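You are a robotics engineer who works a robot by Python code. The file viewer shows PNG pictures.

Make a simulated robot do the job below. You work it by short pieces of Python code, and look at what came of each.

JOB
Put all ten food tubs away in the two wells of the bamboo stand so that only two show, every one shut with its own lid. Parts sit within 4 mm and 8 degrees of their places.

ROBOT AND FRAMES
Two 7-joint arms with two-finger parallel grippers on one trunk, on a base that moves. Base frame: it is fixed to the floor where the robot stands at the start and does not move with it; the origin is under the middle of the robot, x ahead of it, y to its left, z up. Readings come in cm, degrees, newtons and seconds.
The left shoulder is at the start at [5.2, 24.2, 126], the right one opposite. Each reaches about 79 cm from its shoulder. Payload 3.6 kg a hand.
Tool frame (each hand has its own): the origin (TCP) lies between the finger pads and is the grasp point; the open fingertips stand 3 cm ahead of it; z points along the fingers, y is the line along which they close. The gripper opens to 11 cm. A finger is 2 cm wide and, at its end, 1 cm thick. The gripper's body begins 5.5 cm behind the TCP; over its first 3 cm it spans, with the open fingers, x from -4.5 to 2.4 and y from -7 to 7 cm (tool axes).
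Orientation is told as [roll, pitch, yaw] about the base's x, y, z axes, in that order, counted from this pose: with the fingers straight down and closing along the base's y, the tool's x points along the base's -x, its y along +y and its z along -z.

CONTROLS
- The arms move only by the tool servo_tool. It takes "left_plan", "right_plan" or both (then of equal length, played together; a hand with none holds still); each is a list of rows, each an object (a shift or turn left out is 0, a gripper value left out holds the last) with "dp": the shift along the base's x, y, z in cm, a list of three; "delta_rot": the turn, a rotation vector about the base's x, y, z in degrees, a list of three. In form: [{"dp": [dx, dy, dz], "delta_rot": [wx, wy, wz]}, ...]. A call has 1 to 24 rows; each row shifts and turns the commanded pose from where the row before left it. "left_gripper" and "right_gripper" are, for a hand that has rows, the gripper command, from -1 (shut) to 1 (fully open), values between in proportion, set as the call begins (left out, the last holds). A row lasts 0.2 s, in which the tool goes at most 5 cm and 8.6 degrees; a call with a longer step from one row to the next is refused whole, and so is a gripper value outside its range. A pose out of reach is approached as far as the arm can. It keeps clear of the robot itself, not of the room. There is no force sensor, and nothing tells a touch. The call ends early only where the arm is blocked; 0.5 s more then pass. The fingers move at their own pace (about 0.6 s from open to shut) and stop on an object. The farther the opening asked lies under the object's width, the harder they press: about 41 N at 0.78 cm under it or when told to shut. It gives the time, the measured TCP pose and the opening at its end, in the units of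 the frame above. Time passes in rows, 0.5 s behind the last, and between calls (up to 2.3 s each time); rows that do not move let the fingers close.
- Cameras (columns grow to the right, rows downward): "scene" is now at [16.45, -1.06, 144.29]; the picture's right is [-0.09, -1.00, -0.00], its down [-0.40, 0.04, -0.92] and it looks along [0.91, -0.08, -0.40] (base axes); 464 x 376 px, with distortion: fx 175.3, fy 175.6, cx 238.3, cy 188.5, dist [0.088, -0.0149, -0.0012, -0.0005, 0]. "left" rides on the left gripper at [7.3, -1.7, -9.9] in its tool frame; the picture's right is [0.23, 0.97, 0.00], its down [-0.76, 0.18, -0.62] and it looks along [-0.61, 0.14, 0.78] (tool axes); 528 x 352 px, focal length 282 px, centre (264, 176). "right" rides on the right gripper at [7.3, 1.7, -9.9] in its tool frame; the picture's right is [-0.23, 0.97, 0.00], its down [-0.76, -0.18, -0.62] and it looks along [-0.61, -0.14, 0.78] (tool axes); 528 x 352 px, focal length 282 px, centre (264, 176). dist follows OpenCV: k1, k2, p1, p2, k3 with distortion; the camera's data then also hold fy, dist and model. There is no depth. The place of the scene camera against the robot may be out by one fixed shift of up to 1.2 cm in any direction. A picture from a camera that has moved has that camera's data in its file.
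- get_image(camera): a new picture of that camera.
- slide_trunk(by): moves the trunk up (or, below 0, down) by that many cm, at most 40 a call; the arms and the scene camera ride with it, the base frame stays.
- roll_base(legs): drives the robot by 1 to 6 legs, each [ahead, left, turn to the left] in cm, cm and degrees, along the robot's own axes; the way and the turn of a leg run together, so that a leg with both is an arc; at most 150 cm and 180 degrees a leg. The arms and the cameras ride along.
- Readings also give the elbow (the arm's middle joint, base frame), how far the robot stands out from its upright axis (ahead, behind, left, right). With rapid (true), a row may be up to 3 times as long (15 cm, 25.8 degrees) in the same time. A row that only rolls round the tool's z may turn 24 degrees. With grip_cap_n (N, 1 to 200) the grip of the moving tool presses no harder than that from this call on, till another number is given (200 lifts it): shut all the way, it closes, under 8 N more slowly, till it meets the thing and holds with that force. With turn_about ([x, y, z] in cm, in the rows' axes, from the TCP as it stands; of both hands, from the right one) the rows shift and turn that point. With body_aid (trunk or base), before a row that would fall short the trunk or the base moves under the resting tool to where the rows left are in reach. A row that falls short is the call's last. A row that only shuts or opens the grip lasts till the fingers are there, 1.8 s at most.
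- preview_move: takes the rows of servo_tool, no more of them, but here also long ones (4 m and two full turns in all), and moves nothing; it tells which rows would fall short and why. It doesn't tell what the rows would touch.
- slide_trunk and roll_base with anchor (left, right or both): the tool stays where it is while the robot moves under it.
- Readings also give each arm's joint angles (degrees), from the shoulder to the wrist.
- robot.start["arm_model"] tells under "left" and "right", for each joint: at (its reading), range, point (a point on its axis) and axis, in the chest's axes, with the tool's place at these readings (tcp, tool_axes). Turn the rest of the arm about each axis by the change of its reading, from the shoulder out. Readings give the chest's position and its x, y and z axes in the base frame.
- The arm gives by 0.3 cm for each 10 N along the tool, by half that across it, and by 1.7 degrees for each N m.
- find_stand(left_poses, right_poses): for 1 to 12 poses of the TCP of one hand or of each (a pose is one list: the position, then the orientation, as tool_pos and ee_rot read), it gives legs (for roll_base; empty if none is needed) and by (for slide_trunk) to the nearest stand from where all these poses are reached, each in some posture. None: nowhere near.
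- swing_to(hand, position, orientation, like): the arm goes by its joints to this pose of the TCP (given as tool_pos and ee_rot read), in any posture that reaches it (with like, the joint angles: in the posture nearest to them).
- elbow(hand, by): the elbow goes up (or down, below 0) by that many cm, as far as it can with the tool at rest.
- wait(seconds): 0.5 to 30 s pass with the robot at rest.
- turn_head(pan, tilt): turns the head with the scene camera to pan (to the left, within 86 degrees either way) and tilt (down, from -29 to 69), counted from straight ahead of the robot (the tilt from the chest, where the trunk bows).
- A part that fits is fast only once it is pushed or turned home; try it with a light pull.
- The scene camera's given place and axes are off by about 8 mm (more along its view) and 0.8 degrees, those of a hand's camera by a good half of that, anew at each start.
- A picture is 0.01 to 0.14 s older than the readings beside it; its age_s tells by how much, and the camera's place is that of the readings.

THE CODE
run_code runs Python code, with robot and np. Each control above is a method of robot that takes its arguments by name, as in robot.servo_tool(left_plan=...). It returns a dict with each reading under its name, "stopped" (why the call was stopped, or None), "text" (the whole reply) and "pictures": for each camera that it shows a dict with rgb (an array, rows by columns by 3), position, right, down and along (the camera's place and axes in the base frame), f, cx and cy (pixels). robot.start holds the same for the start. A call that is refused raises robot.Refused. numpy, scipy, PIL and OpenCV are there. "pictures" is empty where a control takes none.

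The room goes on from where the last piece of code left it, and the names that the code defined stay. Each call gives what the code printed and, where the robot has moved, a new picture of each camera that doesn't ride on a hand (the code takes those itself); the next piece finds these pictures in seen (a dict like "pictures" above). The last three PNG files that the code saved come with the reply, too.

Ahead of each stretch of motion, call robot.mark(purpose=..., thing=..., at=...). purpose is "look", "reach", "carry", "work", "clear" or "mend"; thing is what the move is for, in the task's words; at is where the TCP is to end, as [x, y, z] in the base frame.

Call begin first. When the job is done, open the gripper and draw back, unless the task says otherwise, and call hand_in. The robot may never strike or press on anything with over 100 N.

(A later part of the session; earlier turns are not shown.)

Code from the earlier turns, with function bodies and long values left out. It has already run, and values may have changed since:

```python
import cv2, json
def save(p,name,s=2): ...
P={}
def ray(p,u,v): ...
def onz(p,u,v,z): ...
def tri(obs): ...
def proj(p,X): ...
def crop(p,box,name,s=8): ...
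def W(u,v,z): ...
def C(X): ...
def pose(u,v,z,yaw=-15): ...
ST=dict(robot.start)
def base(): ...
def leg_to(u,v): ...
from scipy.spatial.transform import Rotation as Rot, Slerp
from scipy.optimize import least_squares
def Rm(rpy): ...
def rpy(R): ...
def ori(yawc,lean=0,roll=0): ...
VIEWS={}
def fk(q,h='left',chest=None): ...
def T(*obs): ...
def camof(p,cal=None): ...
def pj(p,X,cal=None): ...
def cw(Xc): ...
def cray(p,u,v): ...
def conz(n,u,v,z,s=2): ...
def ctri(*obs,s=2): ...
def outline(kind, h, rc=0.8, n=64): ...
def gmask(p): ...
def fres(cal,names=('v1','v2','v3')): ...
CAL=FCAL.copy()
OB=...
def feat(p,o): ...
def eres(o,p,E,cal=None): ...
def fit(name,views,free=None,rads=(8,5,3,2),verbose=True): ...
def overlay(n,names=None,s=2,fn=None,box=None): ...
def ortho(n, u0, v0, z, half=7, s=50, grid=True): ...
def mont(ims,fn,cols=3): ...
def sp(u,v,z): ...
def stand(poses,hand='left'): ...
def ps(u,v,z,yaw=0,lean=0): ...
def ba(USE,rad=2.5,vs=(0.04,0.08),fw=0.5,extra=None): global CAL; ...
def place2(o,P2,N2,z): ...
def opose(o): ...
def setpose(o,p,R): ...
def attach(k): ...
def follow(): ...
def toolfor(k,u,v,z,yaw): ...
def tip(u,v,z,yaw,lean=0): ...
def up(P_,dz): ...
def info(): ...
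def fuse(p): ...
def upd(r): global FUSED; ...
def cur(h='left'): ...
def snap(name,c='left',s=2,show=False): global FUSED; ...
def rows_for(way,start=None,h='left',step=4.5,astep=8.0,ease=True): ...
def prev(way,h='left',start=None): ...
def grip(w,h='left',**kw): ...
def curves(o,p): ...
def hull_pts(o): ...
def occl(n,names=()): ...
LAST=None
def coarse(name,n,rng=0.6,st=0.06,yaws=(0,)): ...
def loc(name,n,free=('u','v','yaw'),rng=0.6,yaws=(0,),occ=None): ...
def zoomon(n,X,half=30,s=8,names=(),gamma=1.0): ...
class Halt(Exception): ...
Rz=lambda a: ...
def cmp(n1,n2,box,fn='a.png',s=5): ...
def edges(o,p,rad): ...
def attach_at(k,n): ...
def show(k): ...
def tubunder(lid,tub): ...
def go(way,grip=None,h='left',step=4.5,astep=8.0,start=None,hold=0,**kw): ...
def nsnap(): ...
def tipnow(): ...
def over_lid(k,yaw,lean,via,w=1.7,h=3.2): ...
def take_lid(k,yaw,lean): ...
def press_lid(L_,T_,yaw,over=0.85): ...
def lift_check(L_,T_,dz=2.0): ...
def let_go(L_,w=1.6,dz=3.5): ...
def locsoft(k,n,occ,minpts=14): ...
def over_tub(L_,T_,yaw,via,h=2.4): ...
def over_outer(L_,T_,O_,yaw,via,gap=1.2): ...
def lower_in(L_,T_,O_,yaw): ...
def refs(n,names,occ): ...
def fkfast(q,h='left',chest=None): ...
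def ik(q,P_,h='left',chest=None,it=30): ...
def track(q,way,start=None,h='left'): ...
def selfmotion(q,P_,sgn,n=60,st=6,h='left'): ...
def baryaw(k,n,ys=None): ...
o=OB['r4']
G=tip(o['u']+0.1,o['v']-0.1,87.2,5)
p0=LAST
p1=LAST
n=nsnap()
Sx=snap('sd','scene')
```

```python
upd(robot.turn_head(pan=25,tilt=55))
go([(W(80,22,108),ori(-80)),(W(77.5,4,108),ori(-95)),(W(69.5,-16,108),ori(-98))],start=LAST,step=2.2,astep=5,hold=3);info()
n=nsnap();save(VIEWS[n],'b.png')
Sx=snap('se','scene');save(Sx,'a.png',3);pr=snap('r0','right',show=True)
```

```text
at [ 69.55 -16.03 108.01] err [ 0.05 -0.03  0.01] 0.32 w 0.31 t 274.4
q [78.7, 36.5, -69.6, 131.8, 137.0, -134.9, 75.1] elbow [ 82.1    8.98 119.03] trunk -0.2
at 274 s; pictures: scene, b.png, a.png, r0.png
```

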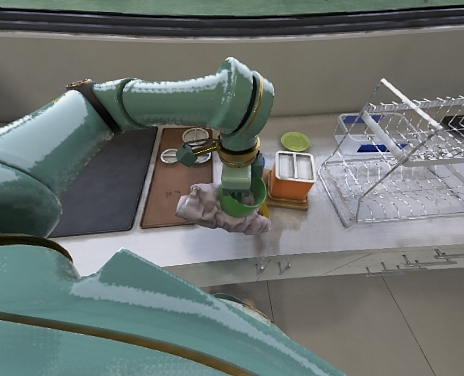

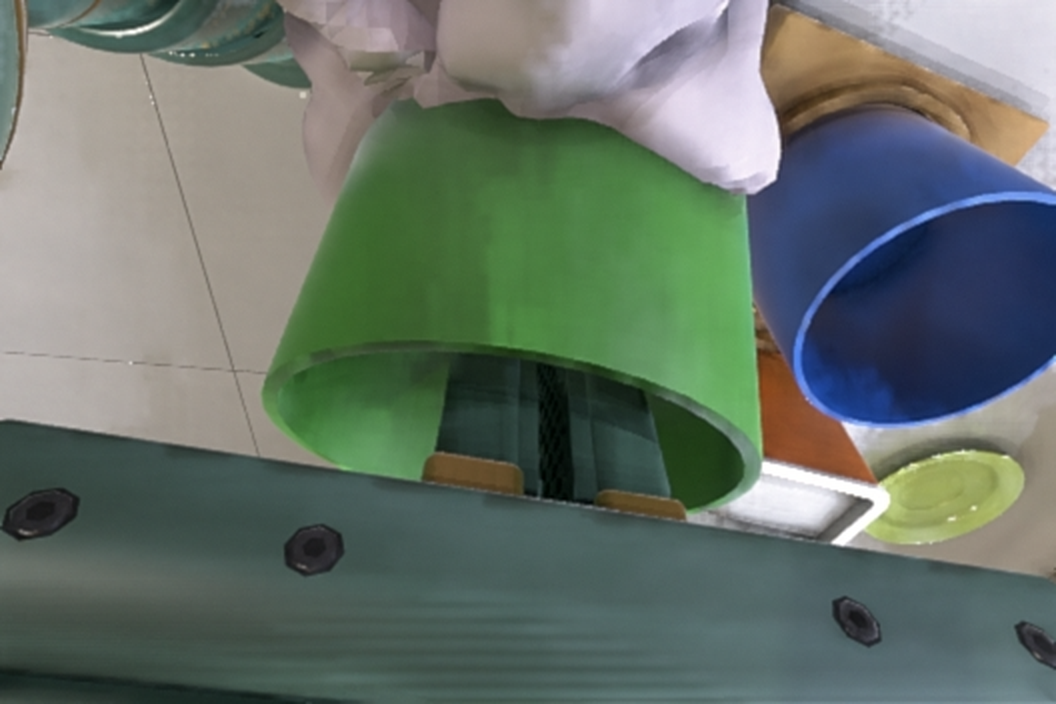

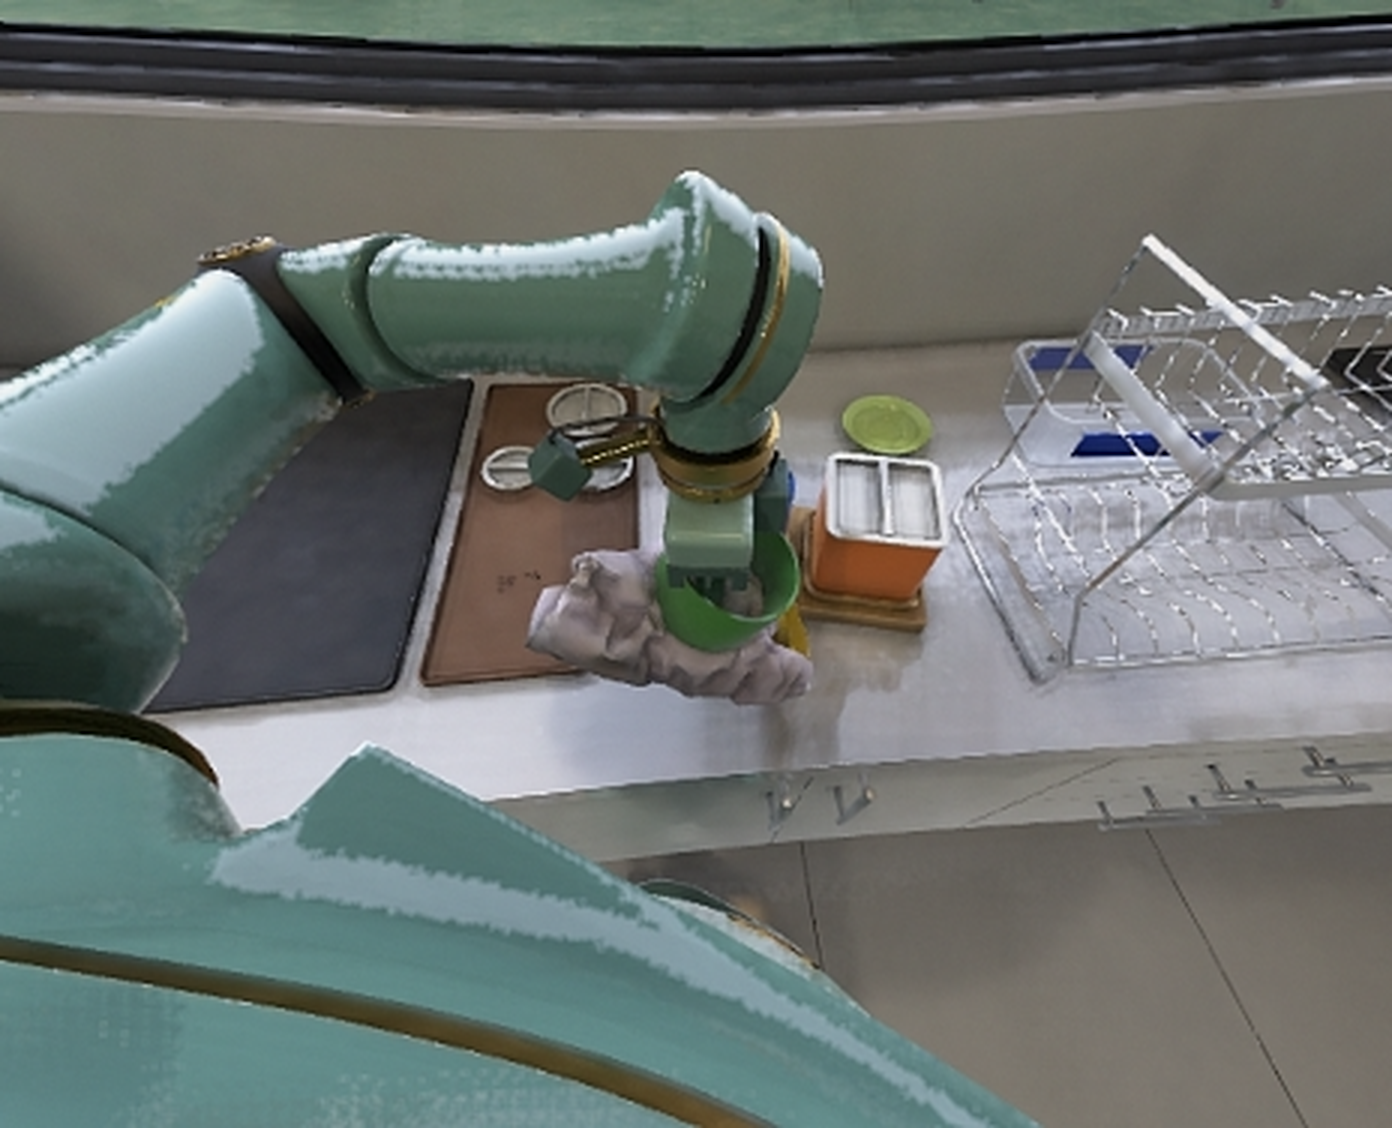

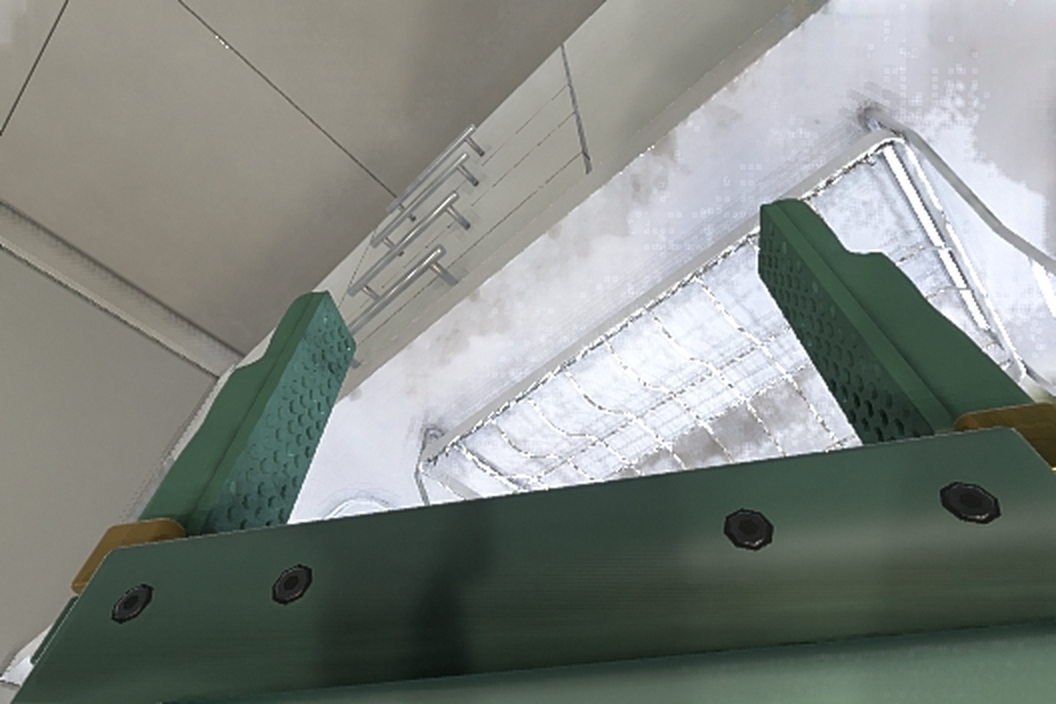

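```python
def camof(p,cal=None):
    cal=p.get('cal',CAL) if cal is None else cal
    Rc=np.stack([p['right'],p['down'],p['along']],1); u_,_,vt=np.linalg.svd(Rc); Rc=u_@vt
    return np.array(p['position'])+Rc@cal[:3], Rc@Rot.from_rotvec(np.radians(cal[3:])).as_matrix()
def gmask(p):
    m=np.zeros((352,528),np.uint8)
    cv2.fillPoly(m,[np.array([[0,205],[528,283],[528,352],[0,352]] if 'cal' not in p else [[0,278],[528,206],[528,352],[0,352]])],1)
    w=p['w']/2
    for s in(-1,1):
        for (y0,y1,z0,z1,xx) in[(w,w+1.05,-1,3,1.05),(w,w+2.1,-6,0.6,1.2)]:
            X=np.array([[x,s*y,z] for x in(-xx,xx) for y in(y0,y1) for z in(z0,z1)])
            q=pj(p,p['tp']+X@p['tR'].T); cv2.fillConvexPoly(m,cv2.convexHull(q.round().astype(np.int32)),1)
    return cv2.dilate(m,np.ones((7,7),np.uint8))
FR=np.array([(1,-5.5,3),(-1,-5.5,3),(1,5.5,3),(-1,5.5,3)]);FRq=np.array([(328,291),(355,347),(762,205),(759,275)])/2
pa=dict(P['right'],tp=np.array(robot.start['right_tool_pos']),tR=Rm(robot.start['right_ee_rot']));pb=dict(pr,tp=cur('right')[0],tR=cur('right')[1])
fr=lambda c: np.mean([pj(p,p['tp']+FR@p['tR'].T,c)-FRq for p in(pa,pb)],0).ravel()
RCAL=least_squares(lambda c:np.r_[fr(c)/0.7,c[:3]/0.6,c[3:]/0.5],np.zeros(6)).x;print(RCAL,fr(RCAL))
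NR=[1]
def rsnap():
    n='r%d'%NR[0];NR[0]+=1;p=robot.get_image(camera='right')['pictures']['right'];p['tp'],p['tR']=cur('right');p['w']=ST['right_gripper_width'];p['cal']=RCAL;VIEWS['R'+n]=p;return 'R'+n
def rinfo(): pts=fk(ST['right_joint angles'],'right')[2];print('rq',ST['right_joint angles'],'elbow',C(pts[3]))
LL=LAST
robot.mark(purpose='reach',thing='middle round tub, to hold it',at=tip(60,-36,98,50,35)[0].tolist())
way=[tip(54,-48,106,10,15),tip(60,-36,98,50,35)]
print(prev(way,'right'))
go(way,h='right',grip=3.2,hold=1);RL=LAST;rinfo();nr=rsnap();overlay(nr,['r5','S5','wR'],s=3)
```

```text
[-0.33 -0.37  0.16 -0.12  0.17 -0.55] [-0.77 -0.55  1.15  0.74 -0.22 -0.58 -0.06  0.47]
every row is in reach
at [ 58.92 -37.45 100.48] err [ 0.03 -0.13  0.02] 0.32 w 3.2 t 277.4
rq [53.2, 54.7, -64.0, 133.5, 93.1, -75.4, 11.6] elbow [ 28.7  -62.47 113.1 ]
at 278 s; pictures: scene, Rr1.png
```

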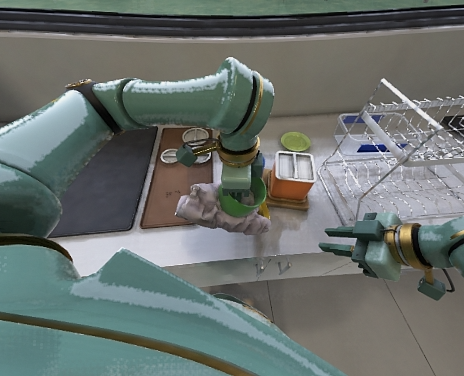

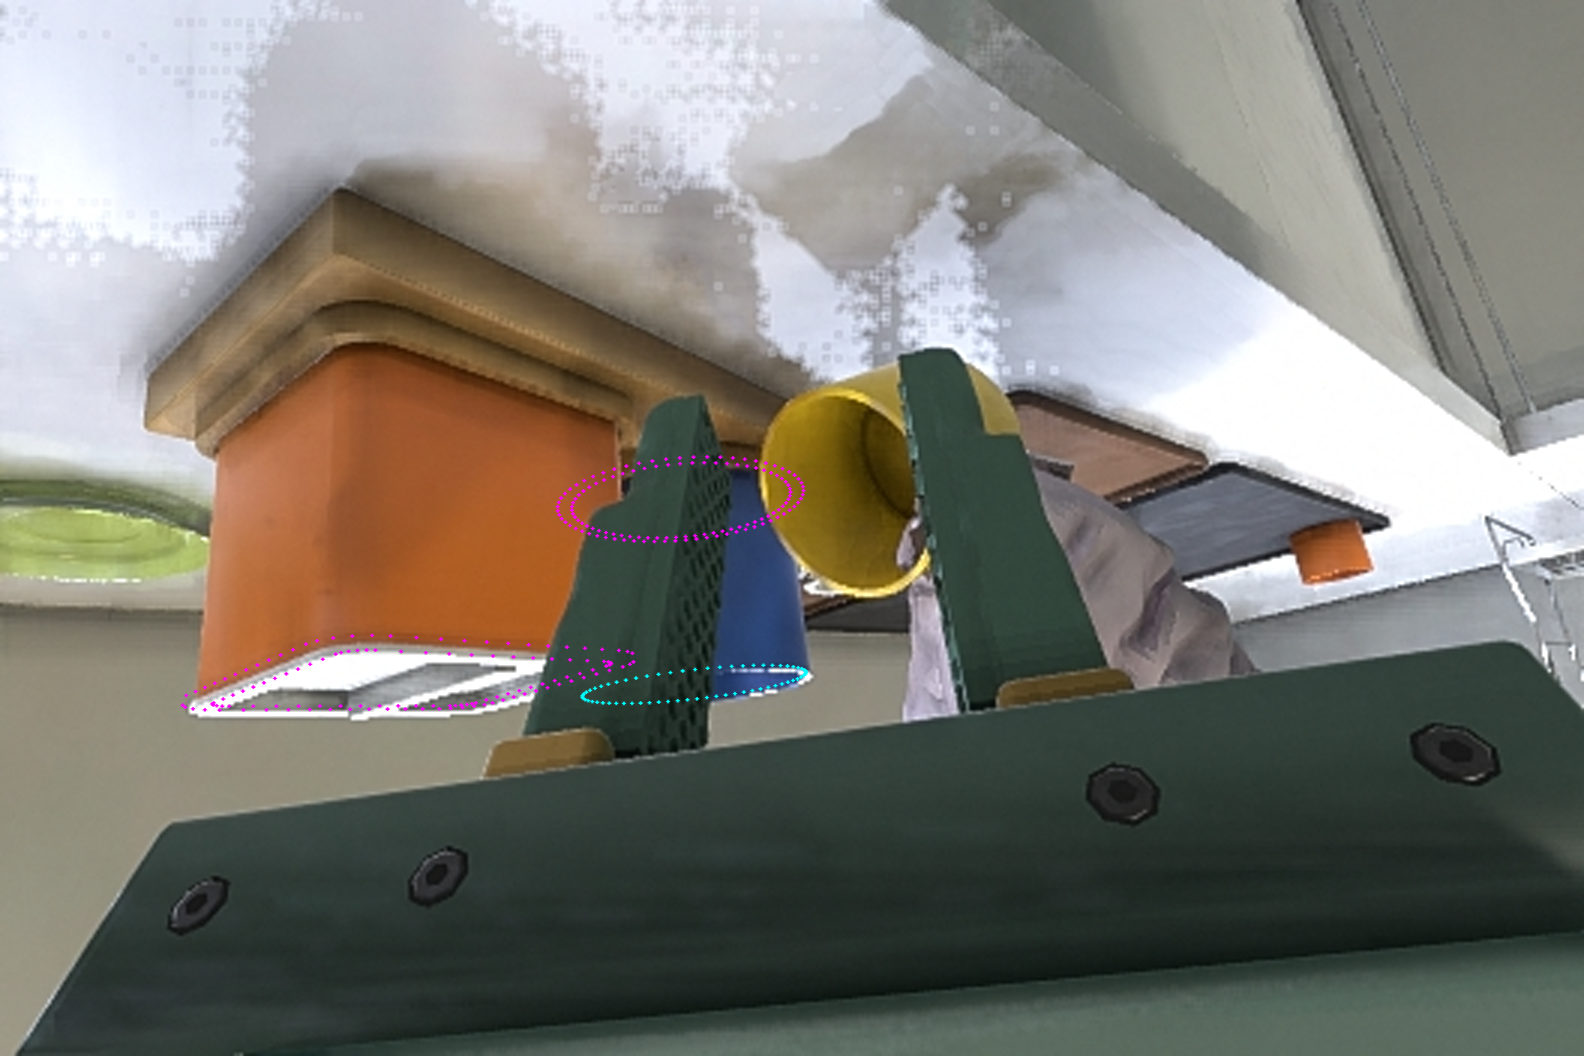

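```python
pR=VIEWS[nr]
known=[(W(77.45,49.45,90.2),(1335,578))]
o=OB['wS'];a=np.radians(-13.35);Q=np.array([[np.cos(a),-np.sin(a)],[np.sin(a),np.cos(a)]])
def silx(o,r,z,cal,side):
    P2,N2=outline(o['kind'],r,o.get('rc',1)+r-o['h'],256);q=pj(pR,place2(dict(o,tu=0,tv=0),P2,N2,z)[0],cal);return q[np.argmax(side*q[:,0])]
def fr2(c):
    r=[fr(c)/0.9,c[:3]/0.6,c[3:]/0.6]
    r.append((silx(OB['r5'],5.79,98.4,c,1)-np.array([811,679])/3)/0.6)
    r.append((silx(OB['S5'],5.97,98.62,c,-1)-np.array([190,712])/3)/0.6)
    r.append((pj(pR,W(77.45,49.45,90.2),c)[0]-np.array([1335,577])/3)/0.8)
    return np.concatenate(r)
RCAL=least_squares(fr2,RCAL).x;pR['cal']=RCAL;print(RCAL,fr2(RCAL))
def circfit(n,pts,r,c0,n0,s=3):
    p=VIEWS[n];pts=np.array(pts)/s
    def model(x):
        nn=x[3:]/np.linalg.norm(x[3:]);a=np.cross(nn,[0.3,0.2,1]) if abs(nn[2])<0.9 else np.cross(nn,[1,0,0]);a/=np.linalg.norm(a);b=np.cross(nn,a);t=np.linspace(0,2*np.pi,720)
        return pj(p,cw(x[:3]+r*(np.outer(np.cos(t),a)+np.outer(np.sin(t),b))))
    def f(x):
        q=model(x);return np.r_[[cv2.pointPolygonTest(q.astype(np.float32),(float(u),float(v)),True) for u,v in pts],np.linalg.norm(x[3:])-1]
    s_=least_squares(f,np.r_[c0,n0],diff_step=None,jac=lambda x:np.array([(f(x+e*0.02)-f(x-e*0.02))/0.04 for e in np.eye(6)]).T)
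    return s_.x[:3],s_.x[3:]/np.linalg.norm(s_.x[3:]),np.abs(s_.fun).max()
print(circfit(nr,[(764,460),(775,415),(800,394),(830,389),(870,398),(900,425),(770,510),(795,560),(830,588),(865,595),(900,584),(925,560)],3.9,[70,-24,92],[0,-1,0.2]))
overlay(nr,['r5','S5','r2'],s=3)
```

```text
[-0.35 -0.22  0.08  0.47  0.11 -0.29] [ 0.45  0.13  2.44  1.5  -1.   -0.91 -0.44  0.14 -0.58 -0.37  0.14  0.78  0.19 -0.48 -0.05 -0.84 -2.06 -0.34  1.97  0.06]
(array([ 70.64, -24.79,  93.98]), array([ 0.01, -0.91,  0.41]), np.float64(0.6719536287813337))
at 278 s; pictures: Rr1.png
```

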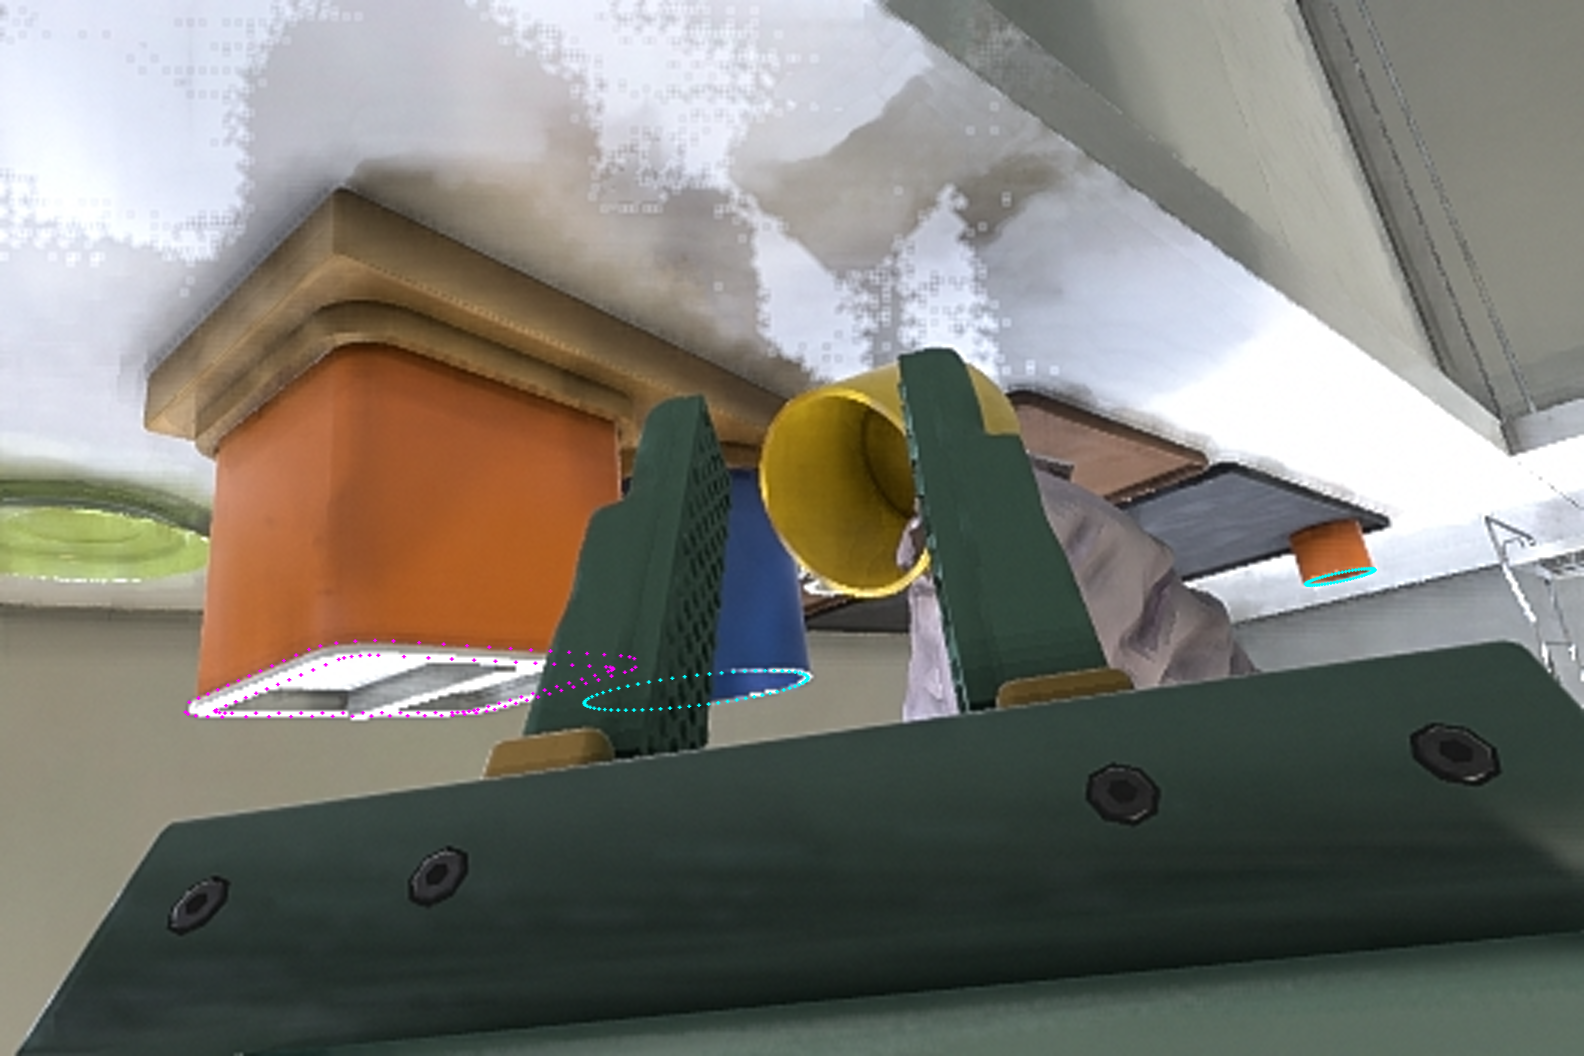

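```python
robot.mark(purpose='carry',thing='cloth with the two round tubs caught in it',at=W(68.2,-8.5,95.5).tolist())
Rl=ori(-98)
go([(W(68.2,-19,105.2),Rl),(W(68.2,-14.5,102),Rl),(W(68.2,-10.5,98),Rl),(W(68.2,-9,95.5),Rl)],start=LL,step=1.3,hold=2);LL=LAST;info()
nr=rsnap();overlay(nr,['r5'],s=3);n=nsnap();save(VIEWS[n],'b.png')
Sx=snap('sf','scene');crop(Sx,(150,150,310,280),'a.png',6)
```

```text
at [68.19 -9.07 95.61] err [-0.01 -0.07  0.11] 0.22 w 0.3 t 281.3
q [45.5, 47.8, -64.1, 139.7, 106.4, -131.3, 60.4] elbow [ 75.88  18.41 109.04] trunk -0.2
at 282 s; pictures: scene, Rr2.png, b.png, a.png
```

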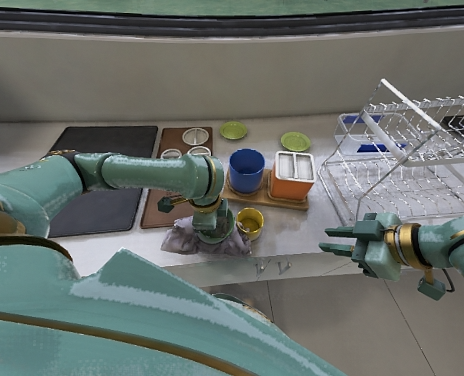

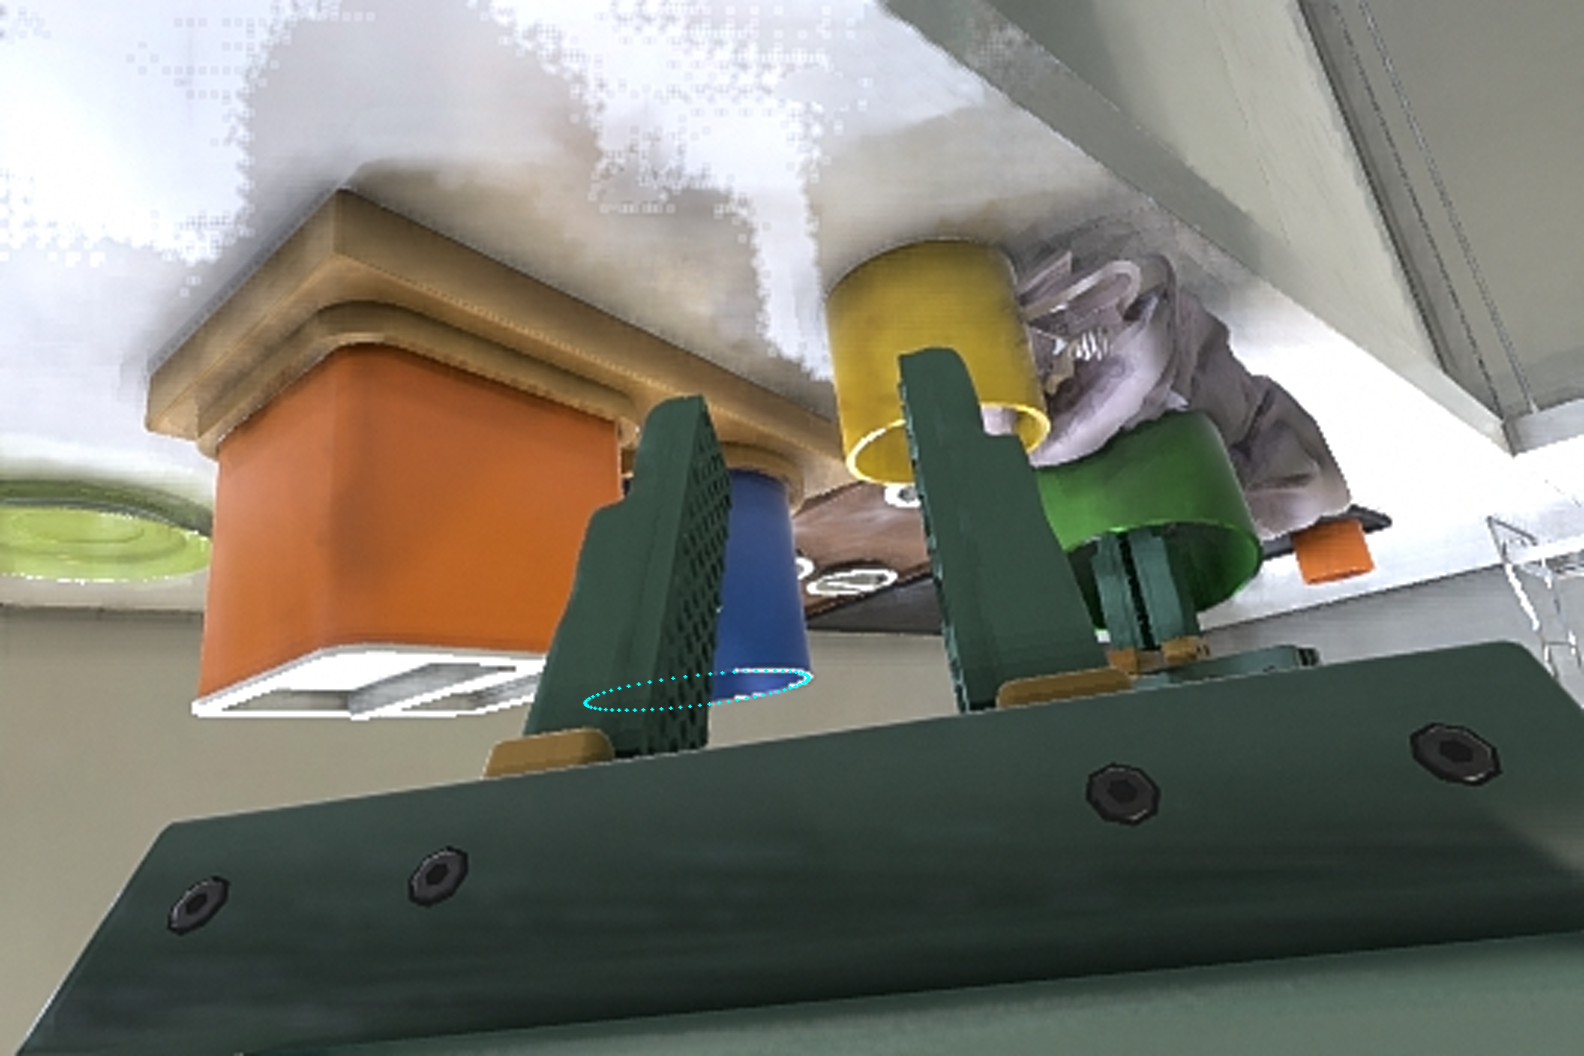

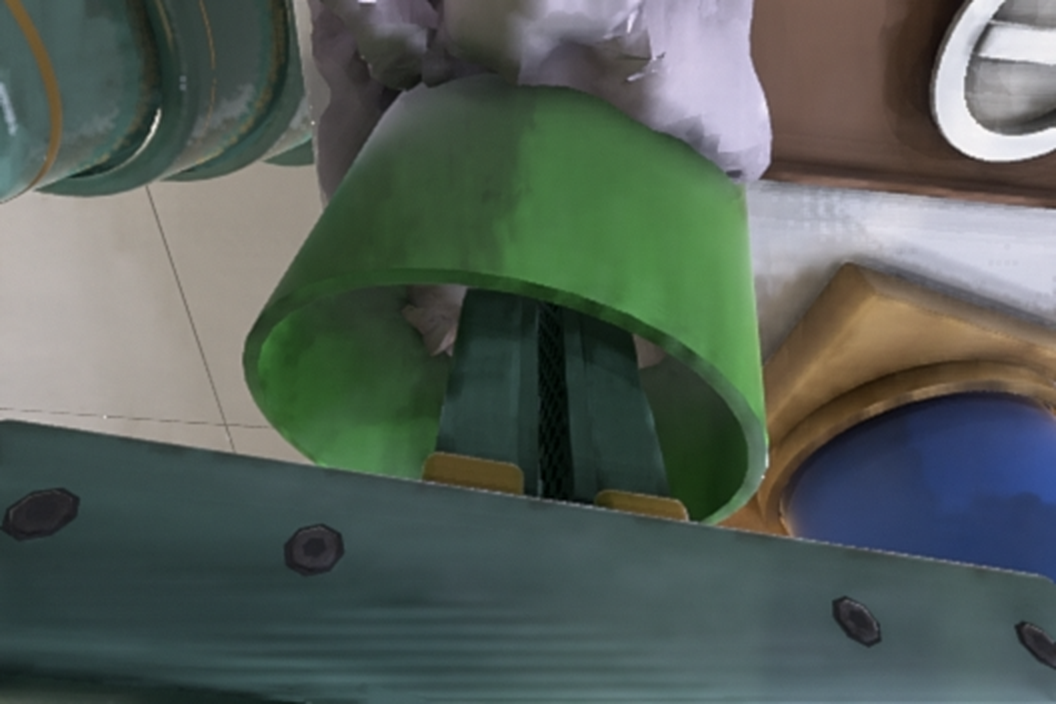

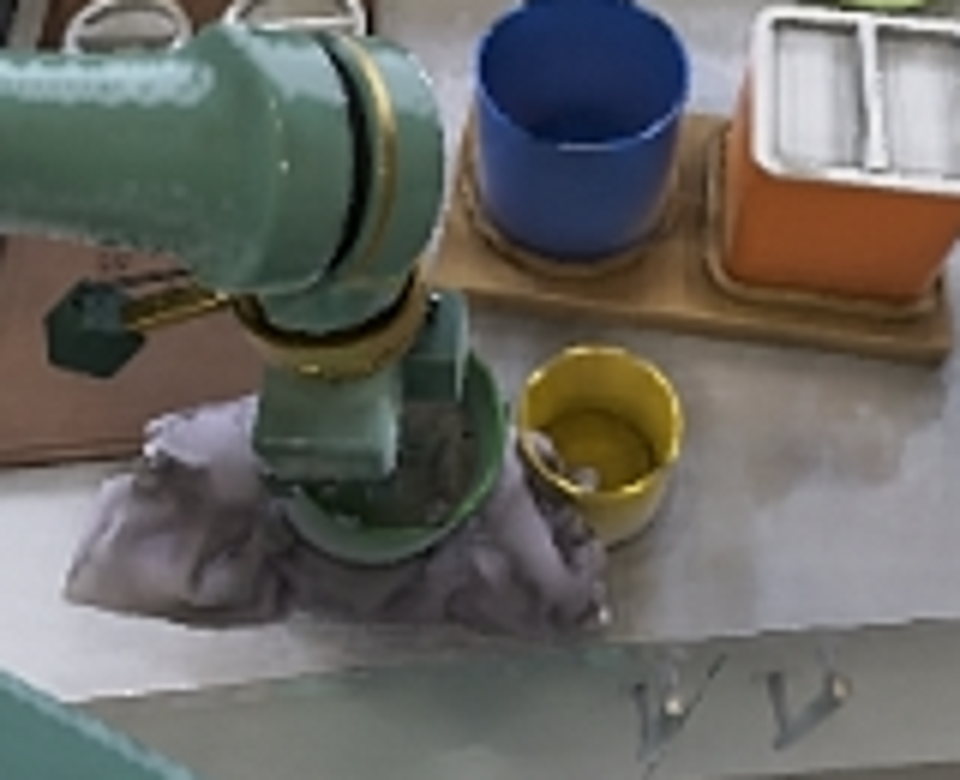

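```python
c=conz(nr,946,442,91.7,3);print(c,C(onz(Sx,150+602/6,150+420/6,91.7)),C(onz(Sx,150+583/6,150+70/6,98.4)))
OB['r3'].update(u=c[0],v=c[1],z=91.7,hf=3.99,H=6.63);fit('r3',[nr],free=['u','v','z'],rads=(5,3,2))
o=OB['r3'];a=np.radians(-55);GR=tip(o['u']+3.85*np.cos(a),o['v']+3.85*np.sin(a),o['z']-2.2,35,35)
print(prev([up(GR,6),GR],'right'))
robot.mark(purpose='reach',thing='middle round tub, to hold it',at=GR[0].tolist())
go([up(GR,6)],h='right',hold=1);RL=LAST;rinfo();nr=rsnap();loc('r3',nr,free=('u','v'),rng=0.8);overlay(nr,['r3','r5'],s=3)
```

```text
[ 69.11 -20.15  91.7 ] [ 69.03 -19.25  91.7 ] [ 85.64 -20.08  98.4 ]
r3 {'u': 68.95, 'v': -20.29, 'z': 92.05, 'h': 3.84, 'hf': 3.99, 'H': 6.63} {'Rr2': (47, 0.24)}
every row is in reach
at [ 69.73 -24.27  98.32] err [-0.02  0.16  0.02] 0.25 w 3.2 t 283.5
rq [56.3, 20.1, -74.2, 118.2, 69.7, -88.1, 48.3] elbow [ 43.79 -52.9  107.31]
r3 {'u': 69.18, 'v': -20.05, 'z': 92.05} moved [0.23 0.24 0.  ] 52 0.7
at 284 s; pictures: scene, Rr3.png
```

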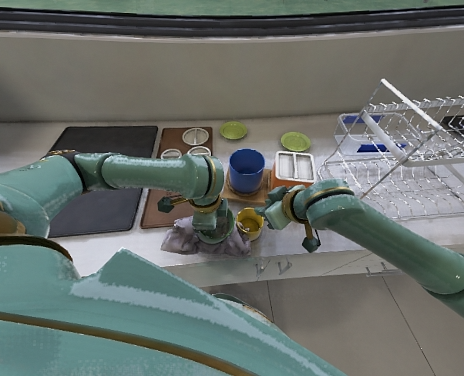

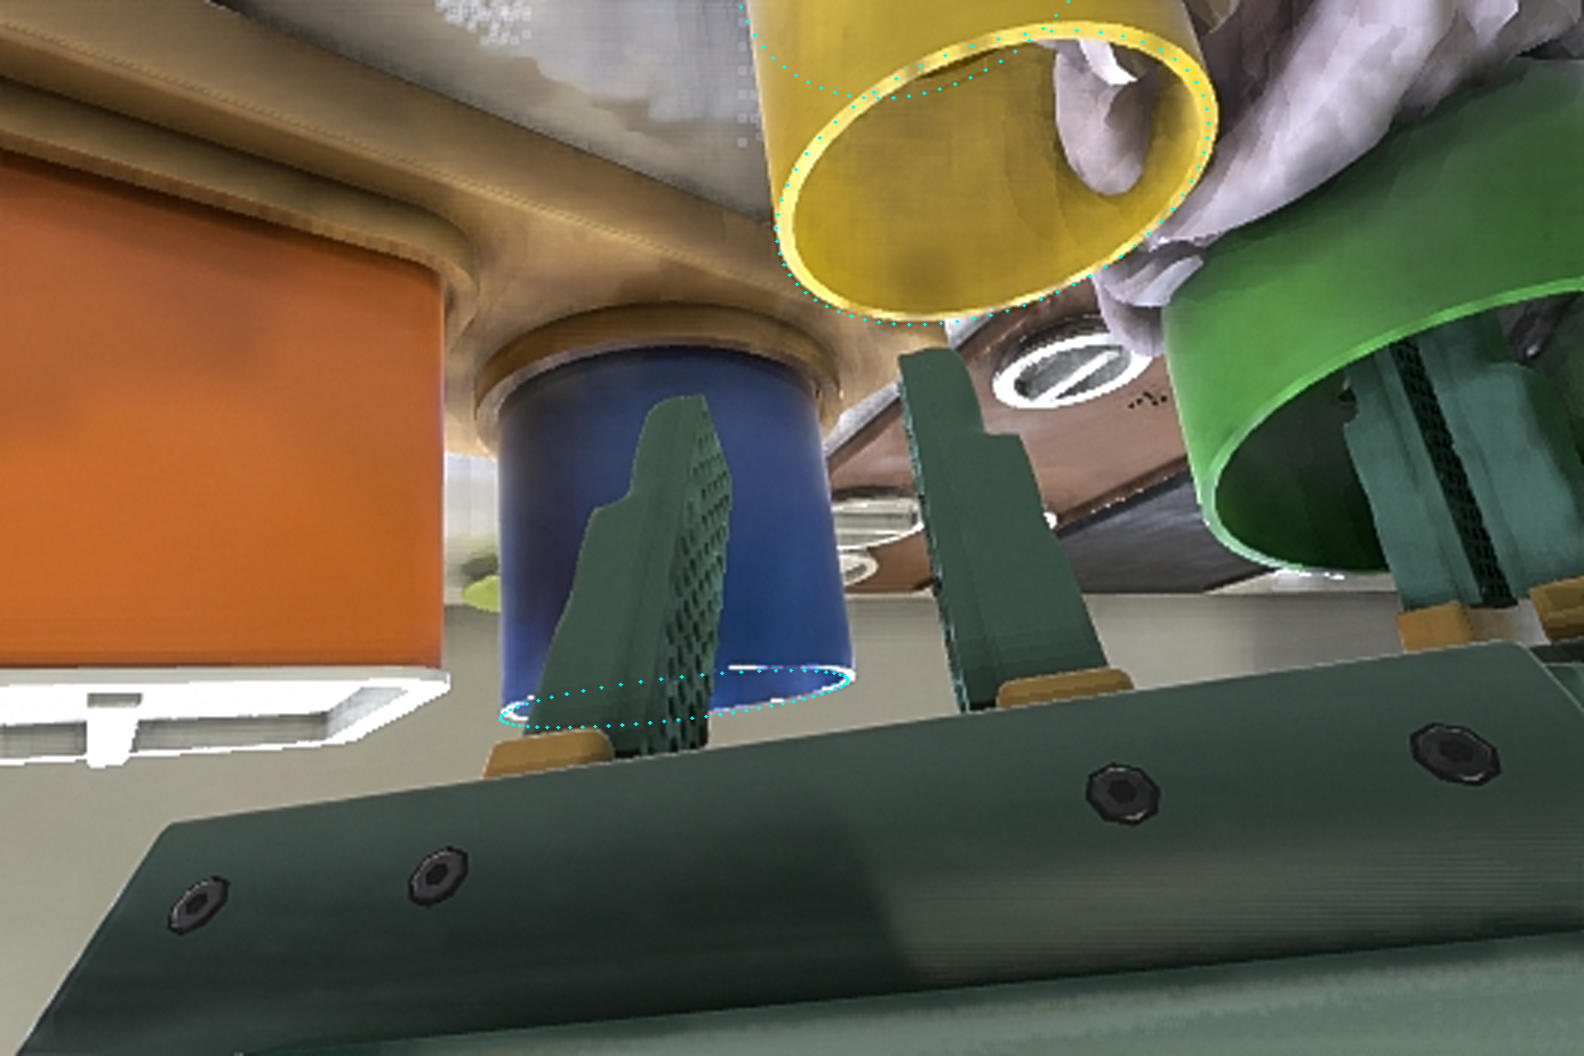

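```python
o.pop('hf');o.update(tu=0,tv=0);loc('r3',nr,free=('u','v','z','tu','tv'),rng=0)
def pinch_pose(o,az,lean,depth=2.3,side=1):
    a=np.radians(az);y=az+90*side;sh=0.5*depth*np.tan(np.radians(lean));b=np.radians(y);r=o['h']-0.1
    return tip(o['u']+r*np.cos(a)+sh*np.cos(b),o['v']+r*np.sin(a)+sh*np.sin(b),o['z']-depth,y,lean)
GR=pinch_pose(o,-55,35)
go([(*up(GR,3),2),(*GR,1.2)],h='right',hold=1);RL=LAST
if cur('right')[0][2]-GR[0][2]>0.4: raise Halt('held up')
grip(0,h='right');nr=rsnap();overlay(nr,['r3'],s=2)
Sx=snap('sg','scene');crop(Sx,(150,150,310,280),'a.png',6)
```

```text
r3 {'u': 69.34, 'v': -19.77, 'z': 91.75, 'tu': 0.15, 'tv': 0.4} moved [ 0.16  0.29 -0.3 ] 64 0.06
at [ 70.63 -23.48  91.95] err [-0.1  -0.12  0.04] 0.47 w 3.2 t 285.7
grip 0.66 [ 70.67 -23.48  91.92] [0.3, -35.2, 20.0]
at 287 s; pictures: scene, Rr4.png, a.png
```

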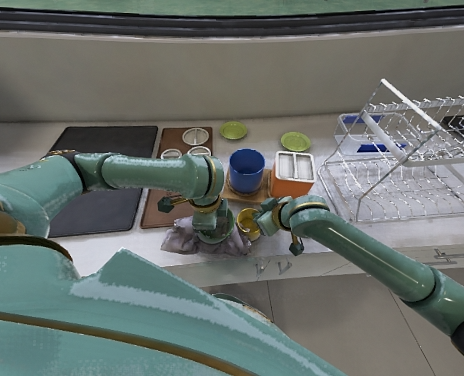

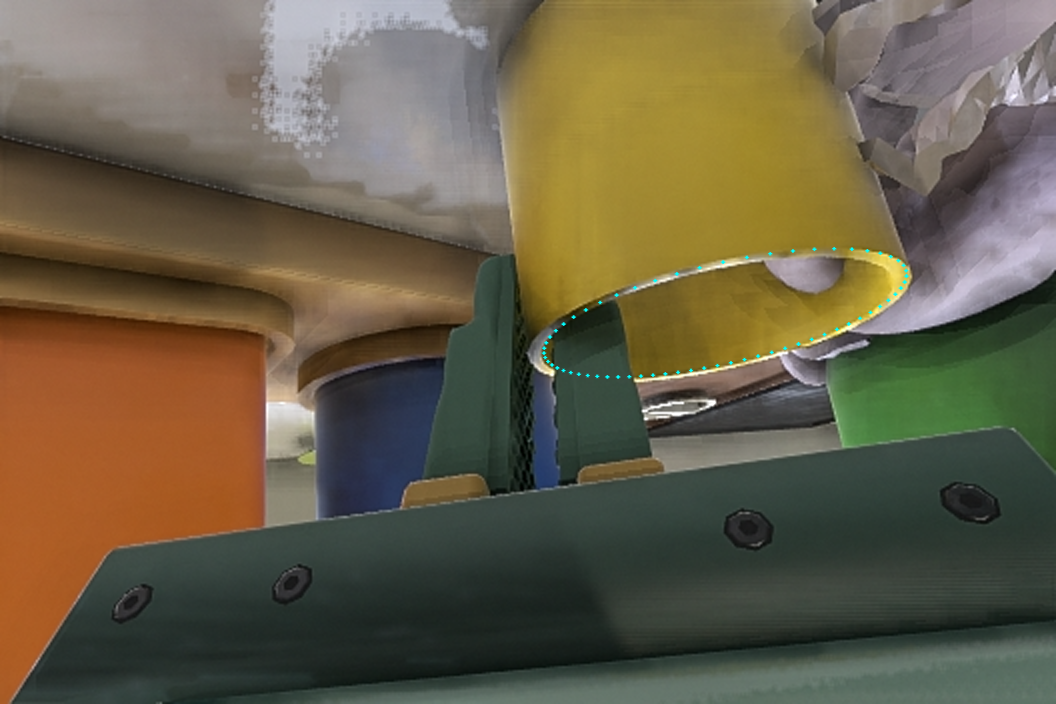

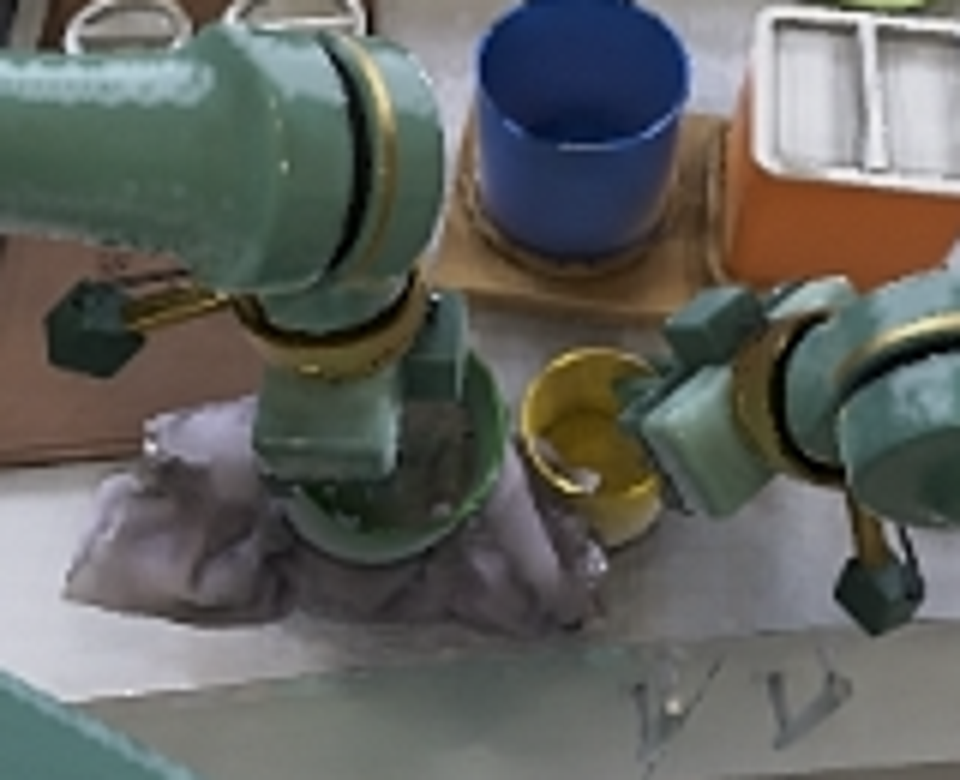

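```python
robot.mark(purpose='work',thing='cloth, out of the middle round tub',at=W(69,-11,112).tolist())
def pull_to(P_,step=1.0):
    global LL
    go([P_],start=LL,step=step);LL=LAST
    e=C(cur()[0]-LL[0]);er=C(cur('right')[0]-RL[0]);ea=Rot.from_matrix(cur('right')[1]@RL[1].T).as_rotvec(degrees=True)
    print('   right err',er,ea,'w',ST['right_gripper_width']);return np.linalg.norm(e)
for v,z in[(-10.5,100.5),(-11,103),(-11,105),(-11,107)]:
    if pull_to((W(68.8,v,z),Rl),1.4)>0.5: break
nr=rsnap();overlay(nr,['r3'],s=2);n=nsnap();save(VIEWS[n],'b.png')
Sx=snap('sg','scene');crop(Sx,(150,150,310,280),'a.png',6)
```

```text
at [ 68.87 -10.68 100.76] err [ 0.07 -0.18  0.26] 0.14 w 0.31 t 288.2
   right err [-0.05 -0.13  0.02] [ 0.49 -0.14  0.19] w 0.66
at [ 68.85 -11.03 103.08] err [ 0.05 -0.03  0.08] 0.1 w 0.31 t 289.4
   right err [-0.06 -0.14  0.02] [ 0.56 -0.12  0.15] w 0.66
at [ 68.98 -11.03 105.07] err [ 0.18 -0.03  0.07] 0.14 w 0.31 t 290.6
   right err [-0.06 -0.13  0.02] [ 0.49 -0.14  0.19] w 0.66
at [ 68.99 -11.17 107.13] err [ 0.19 -0.17  0.13] 0.14 w 0.31 t 291.9
   right err [-0.06 -0.12  0.01] [ 0.26 -0.01  0.17] w 0.66
at 293 s; pictures: scene, Rr5.png, b.png, a.png
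```

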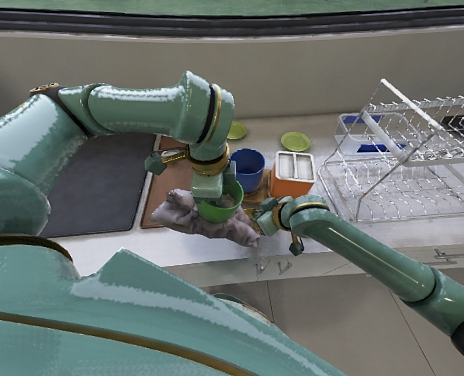

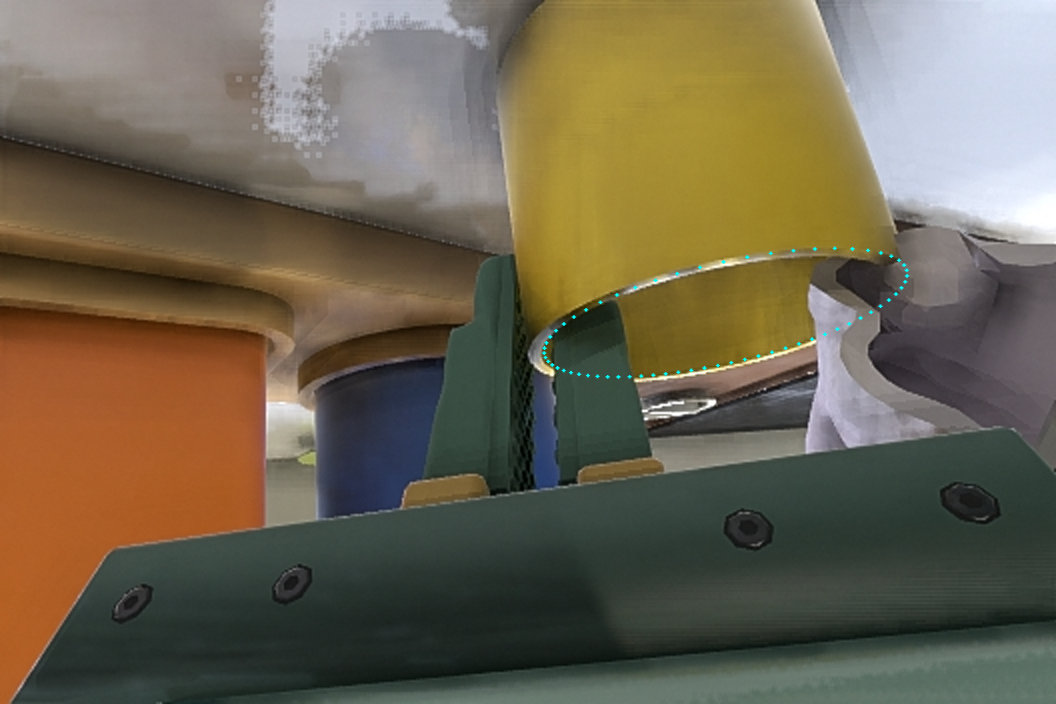

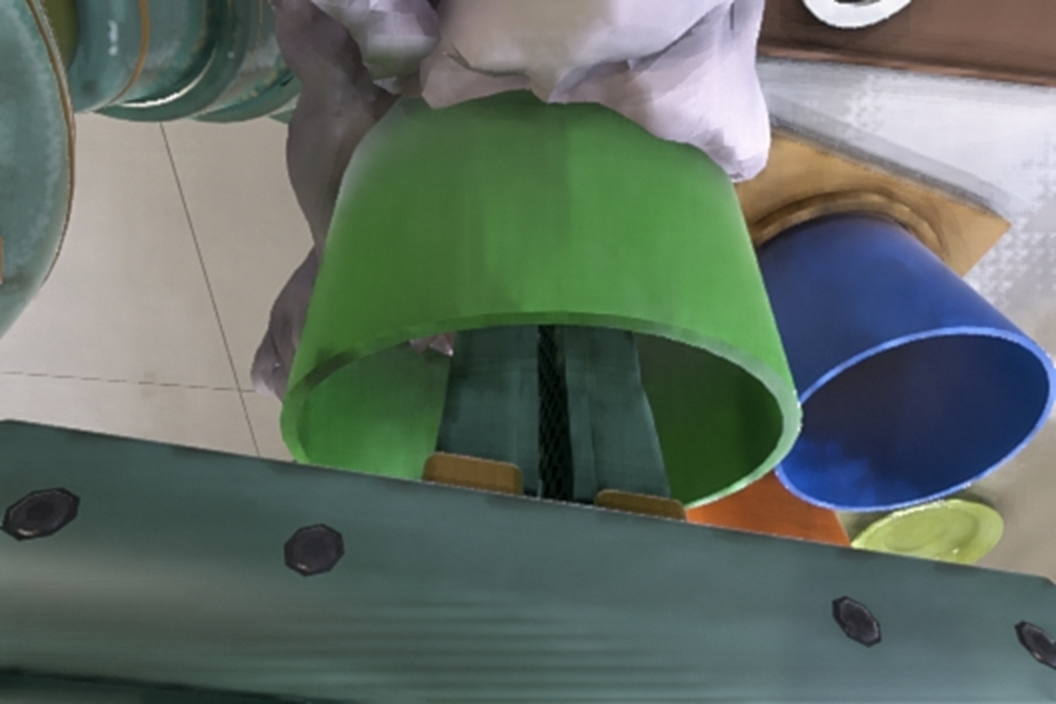

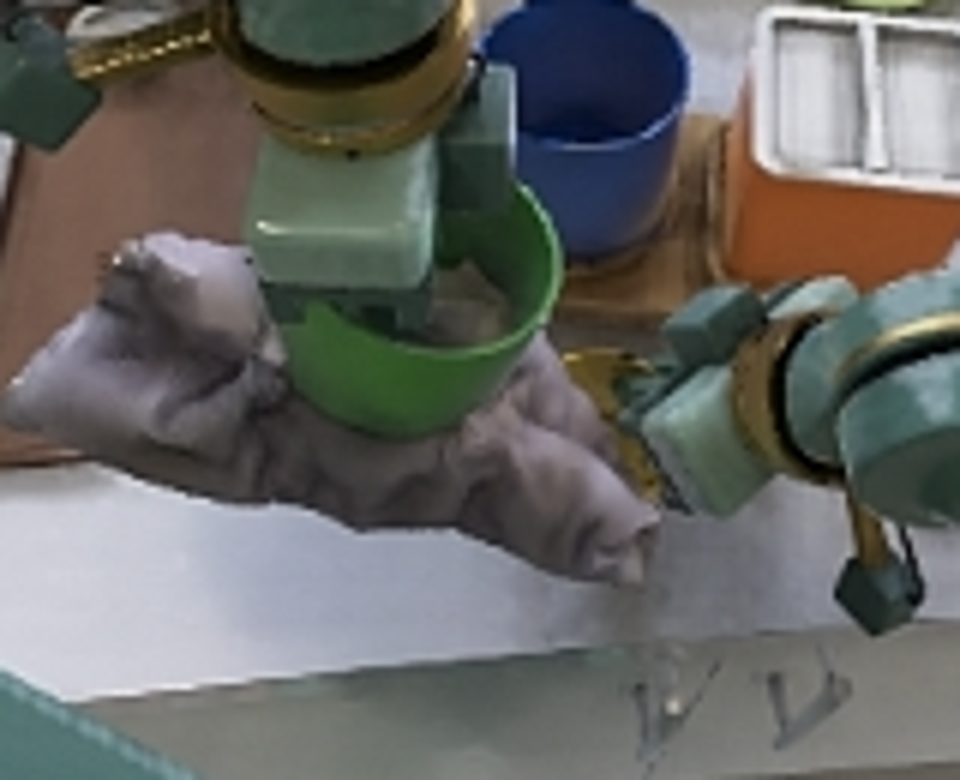

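```python
import inspect
print(C(LL[0]), C(RL[0]))
n1=nsnap(); n2=rsnap(); print(n1,n2)
```

```text
[ 68.8 -11.  107. ] [ 70.74 -23.36  91.91]
v109 Rr6
at 293 s; pictures: none, as the robot has not moved
```

```python
save(VIEWS[n1],'a.png',2); save(VIEWS[n2],'b.png',2); snap('sc','scene'); save(VIEWS['sc'],'c.png',2); info(); rinfo()
```

```text
q [75.3, 45.6, -68.0, 140.5, 136.1, -133.4, 73.3] elbow [ 81.4   14.11 118.58] trunk -0.2
rq [49.8, 18.3, -76.8, 109.6, 60.1, -78.2, 40.3] elbow [ 42.43 -50.96 104.4 ]
at 293 s; pictures: a.png, b.png, c.png
```

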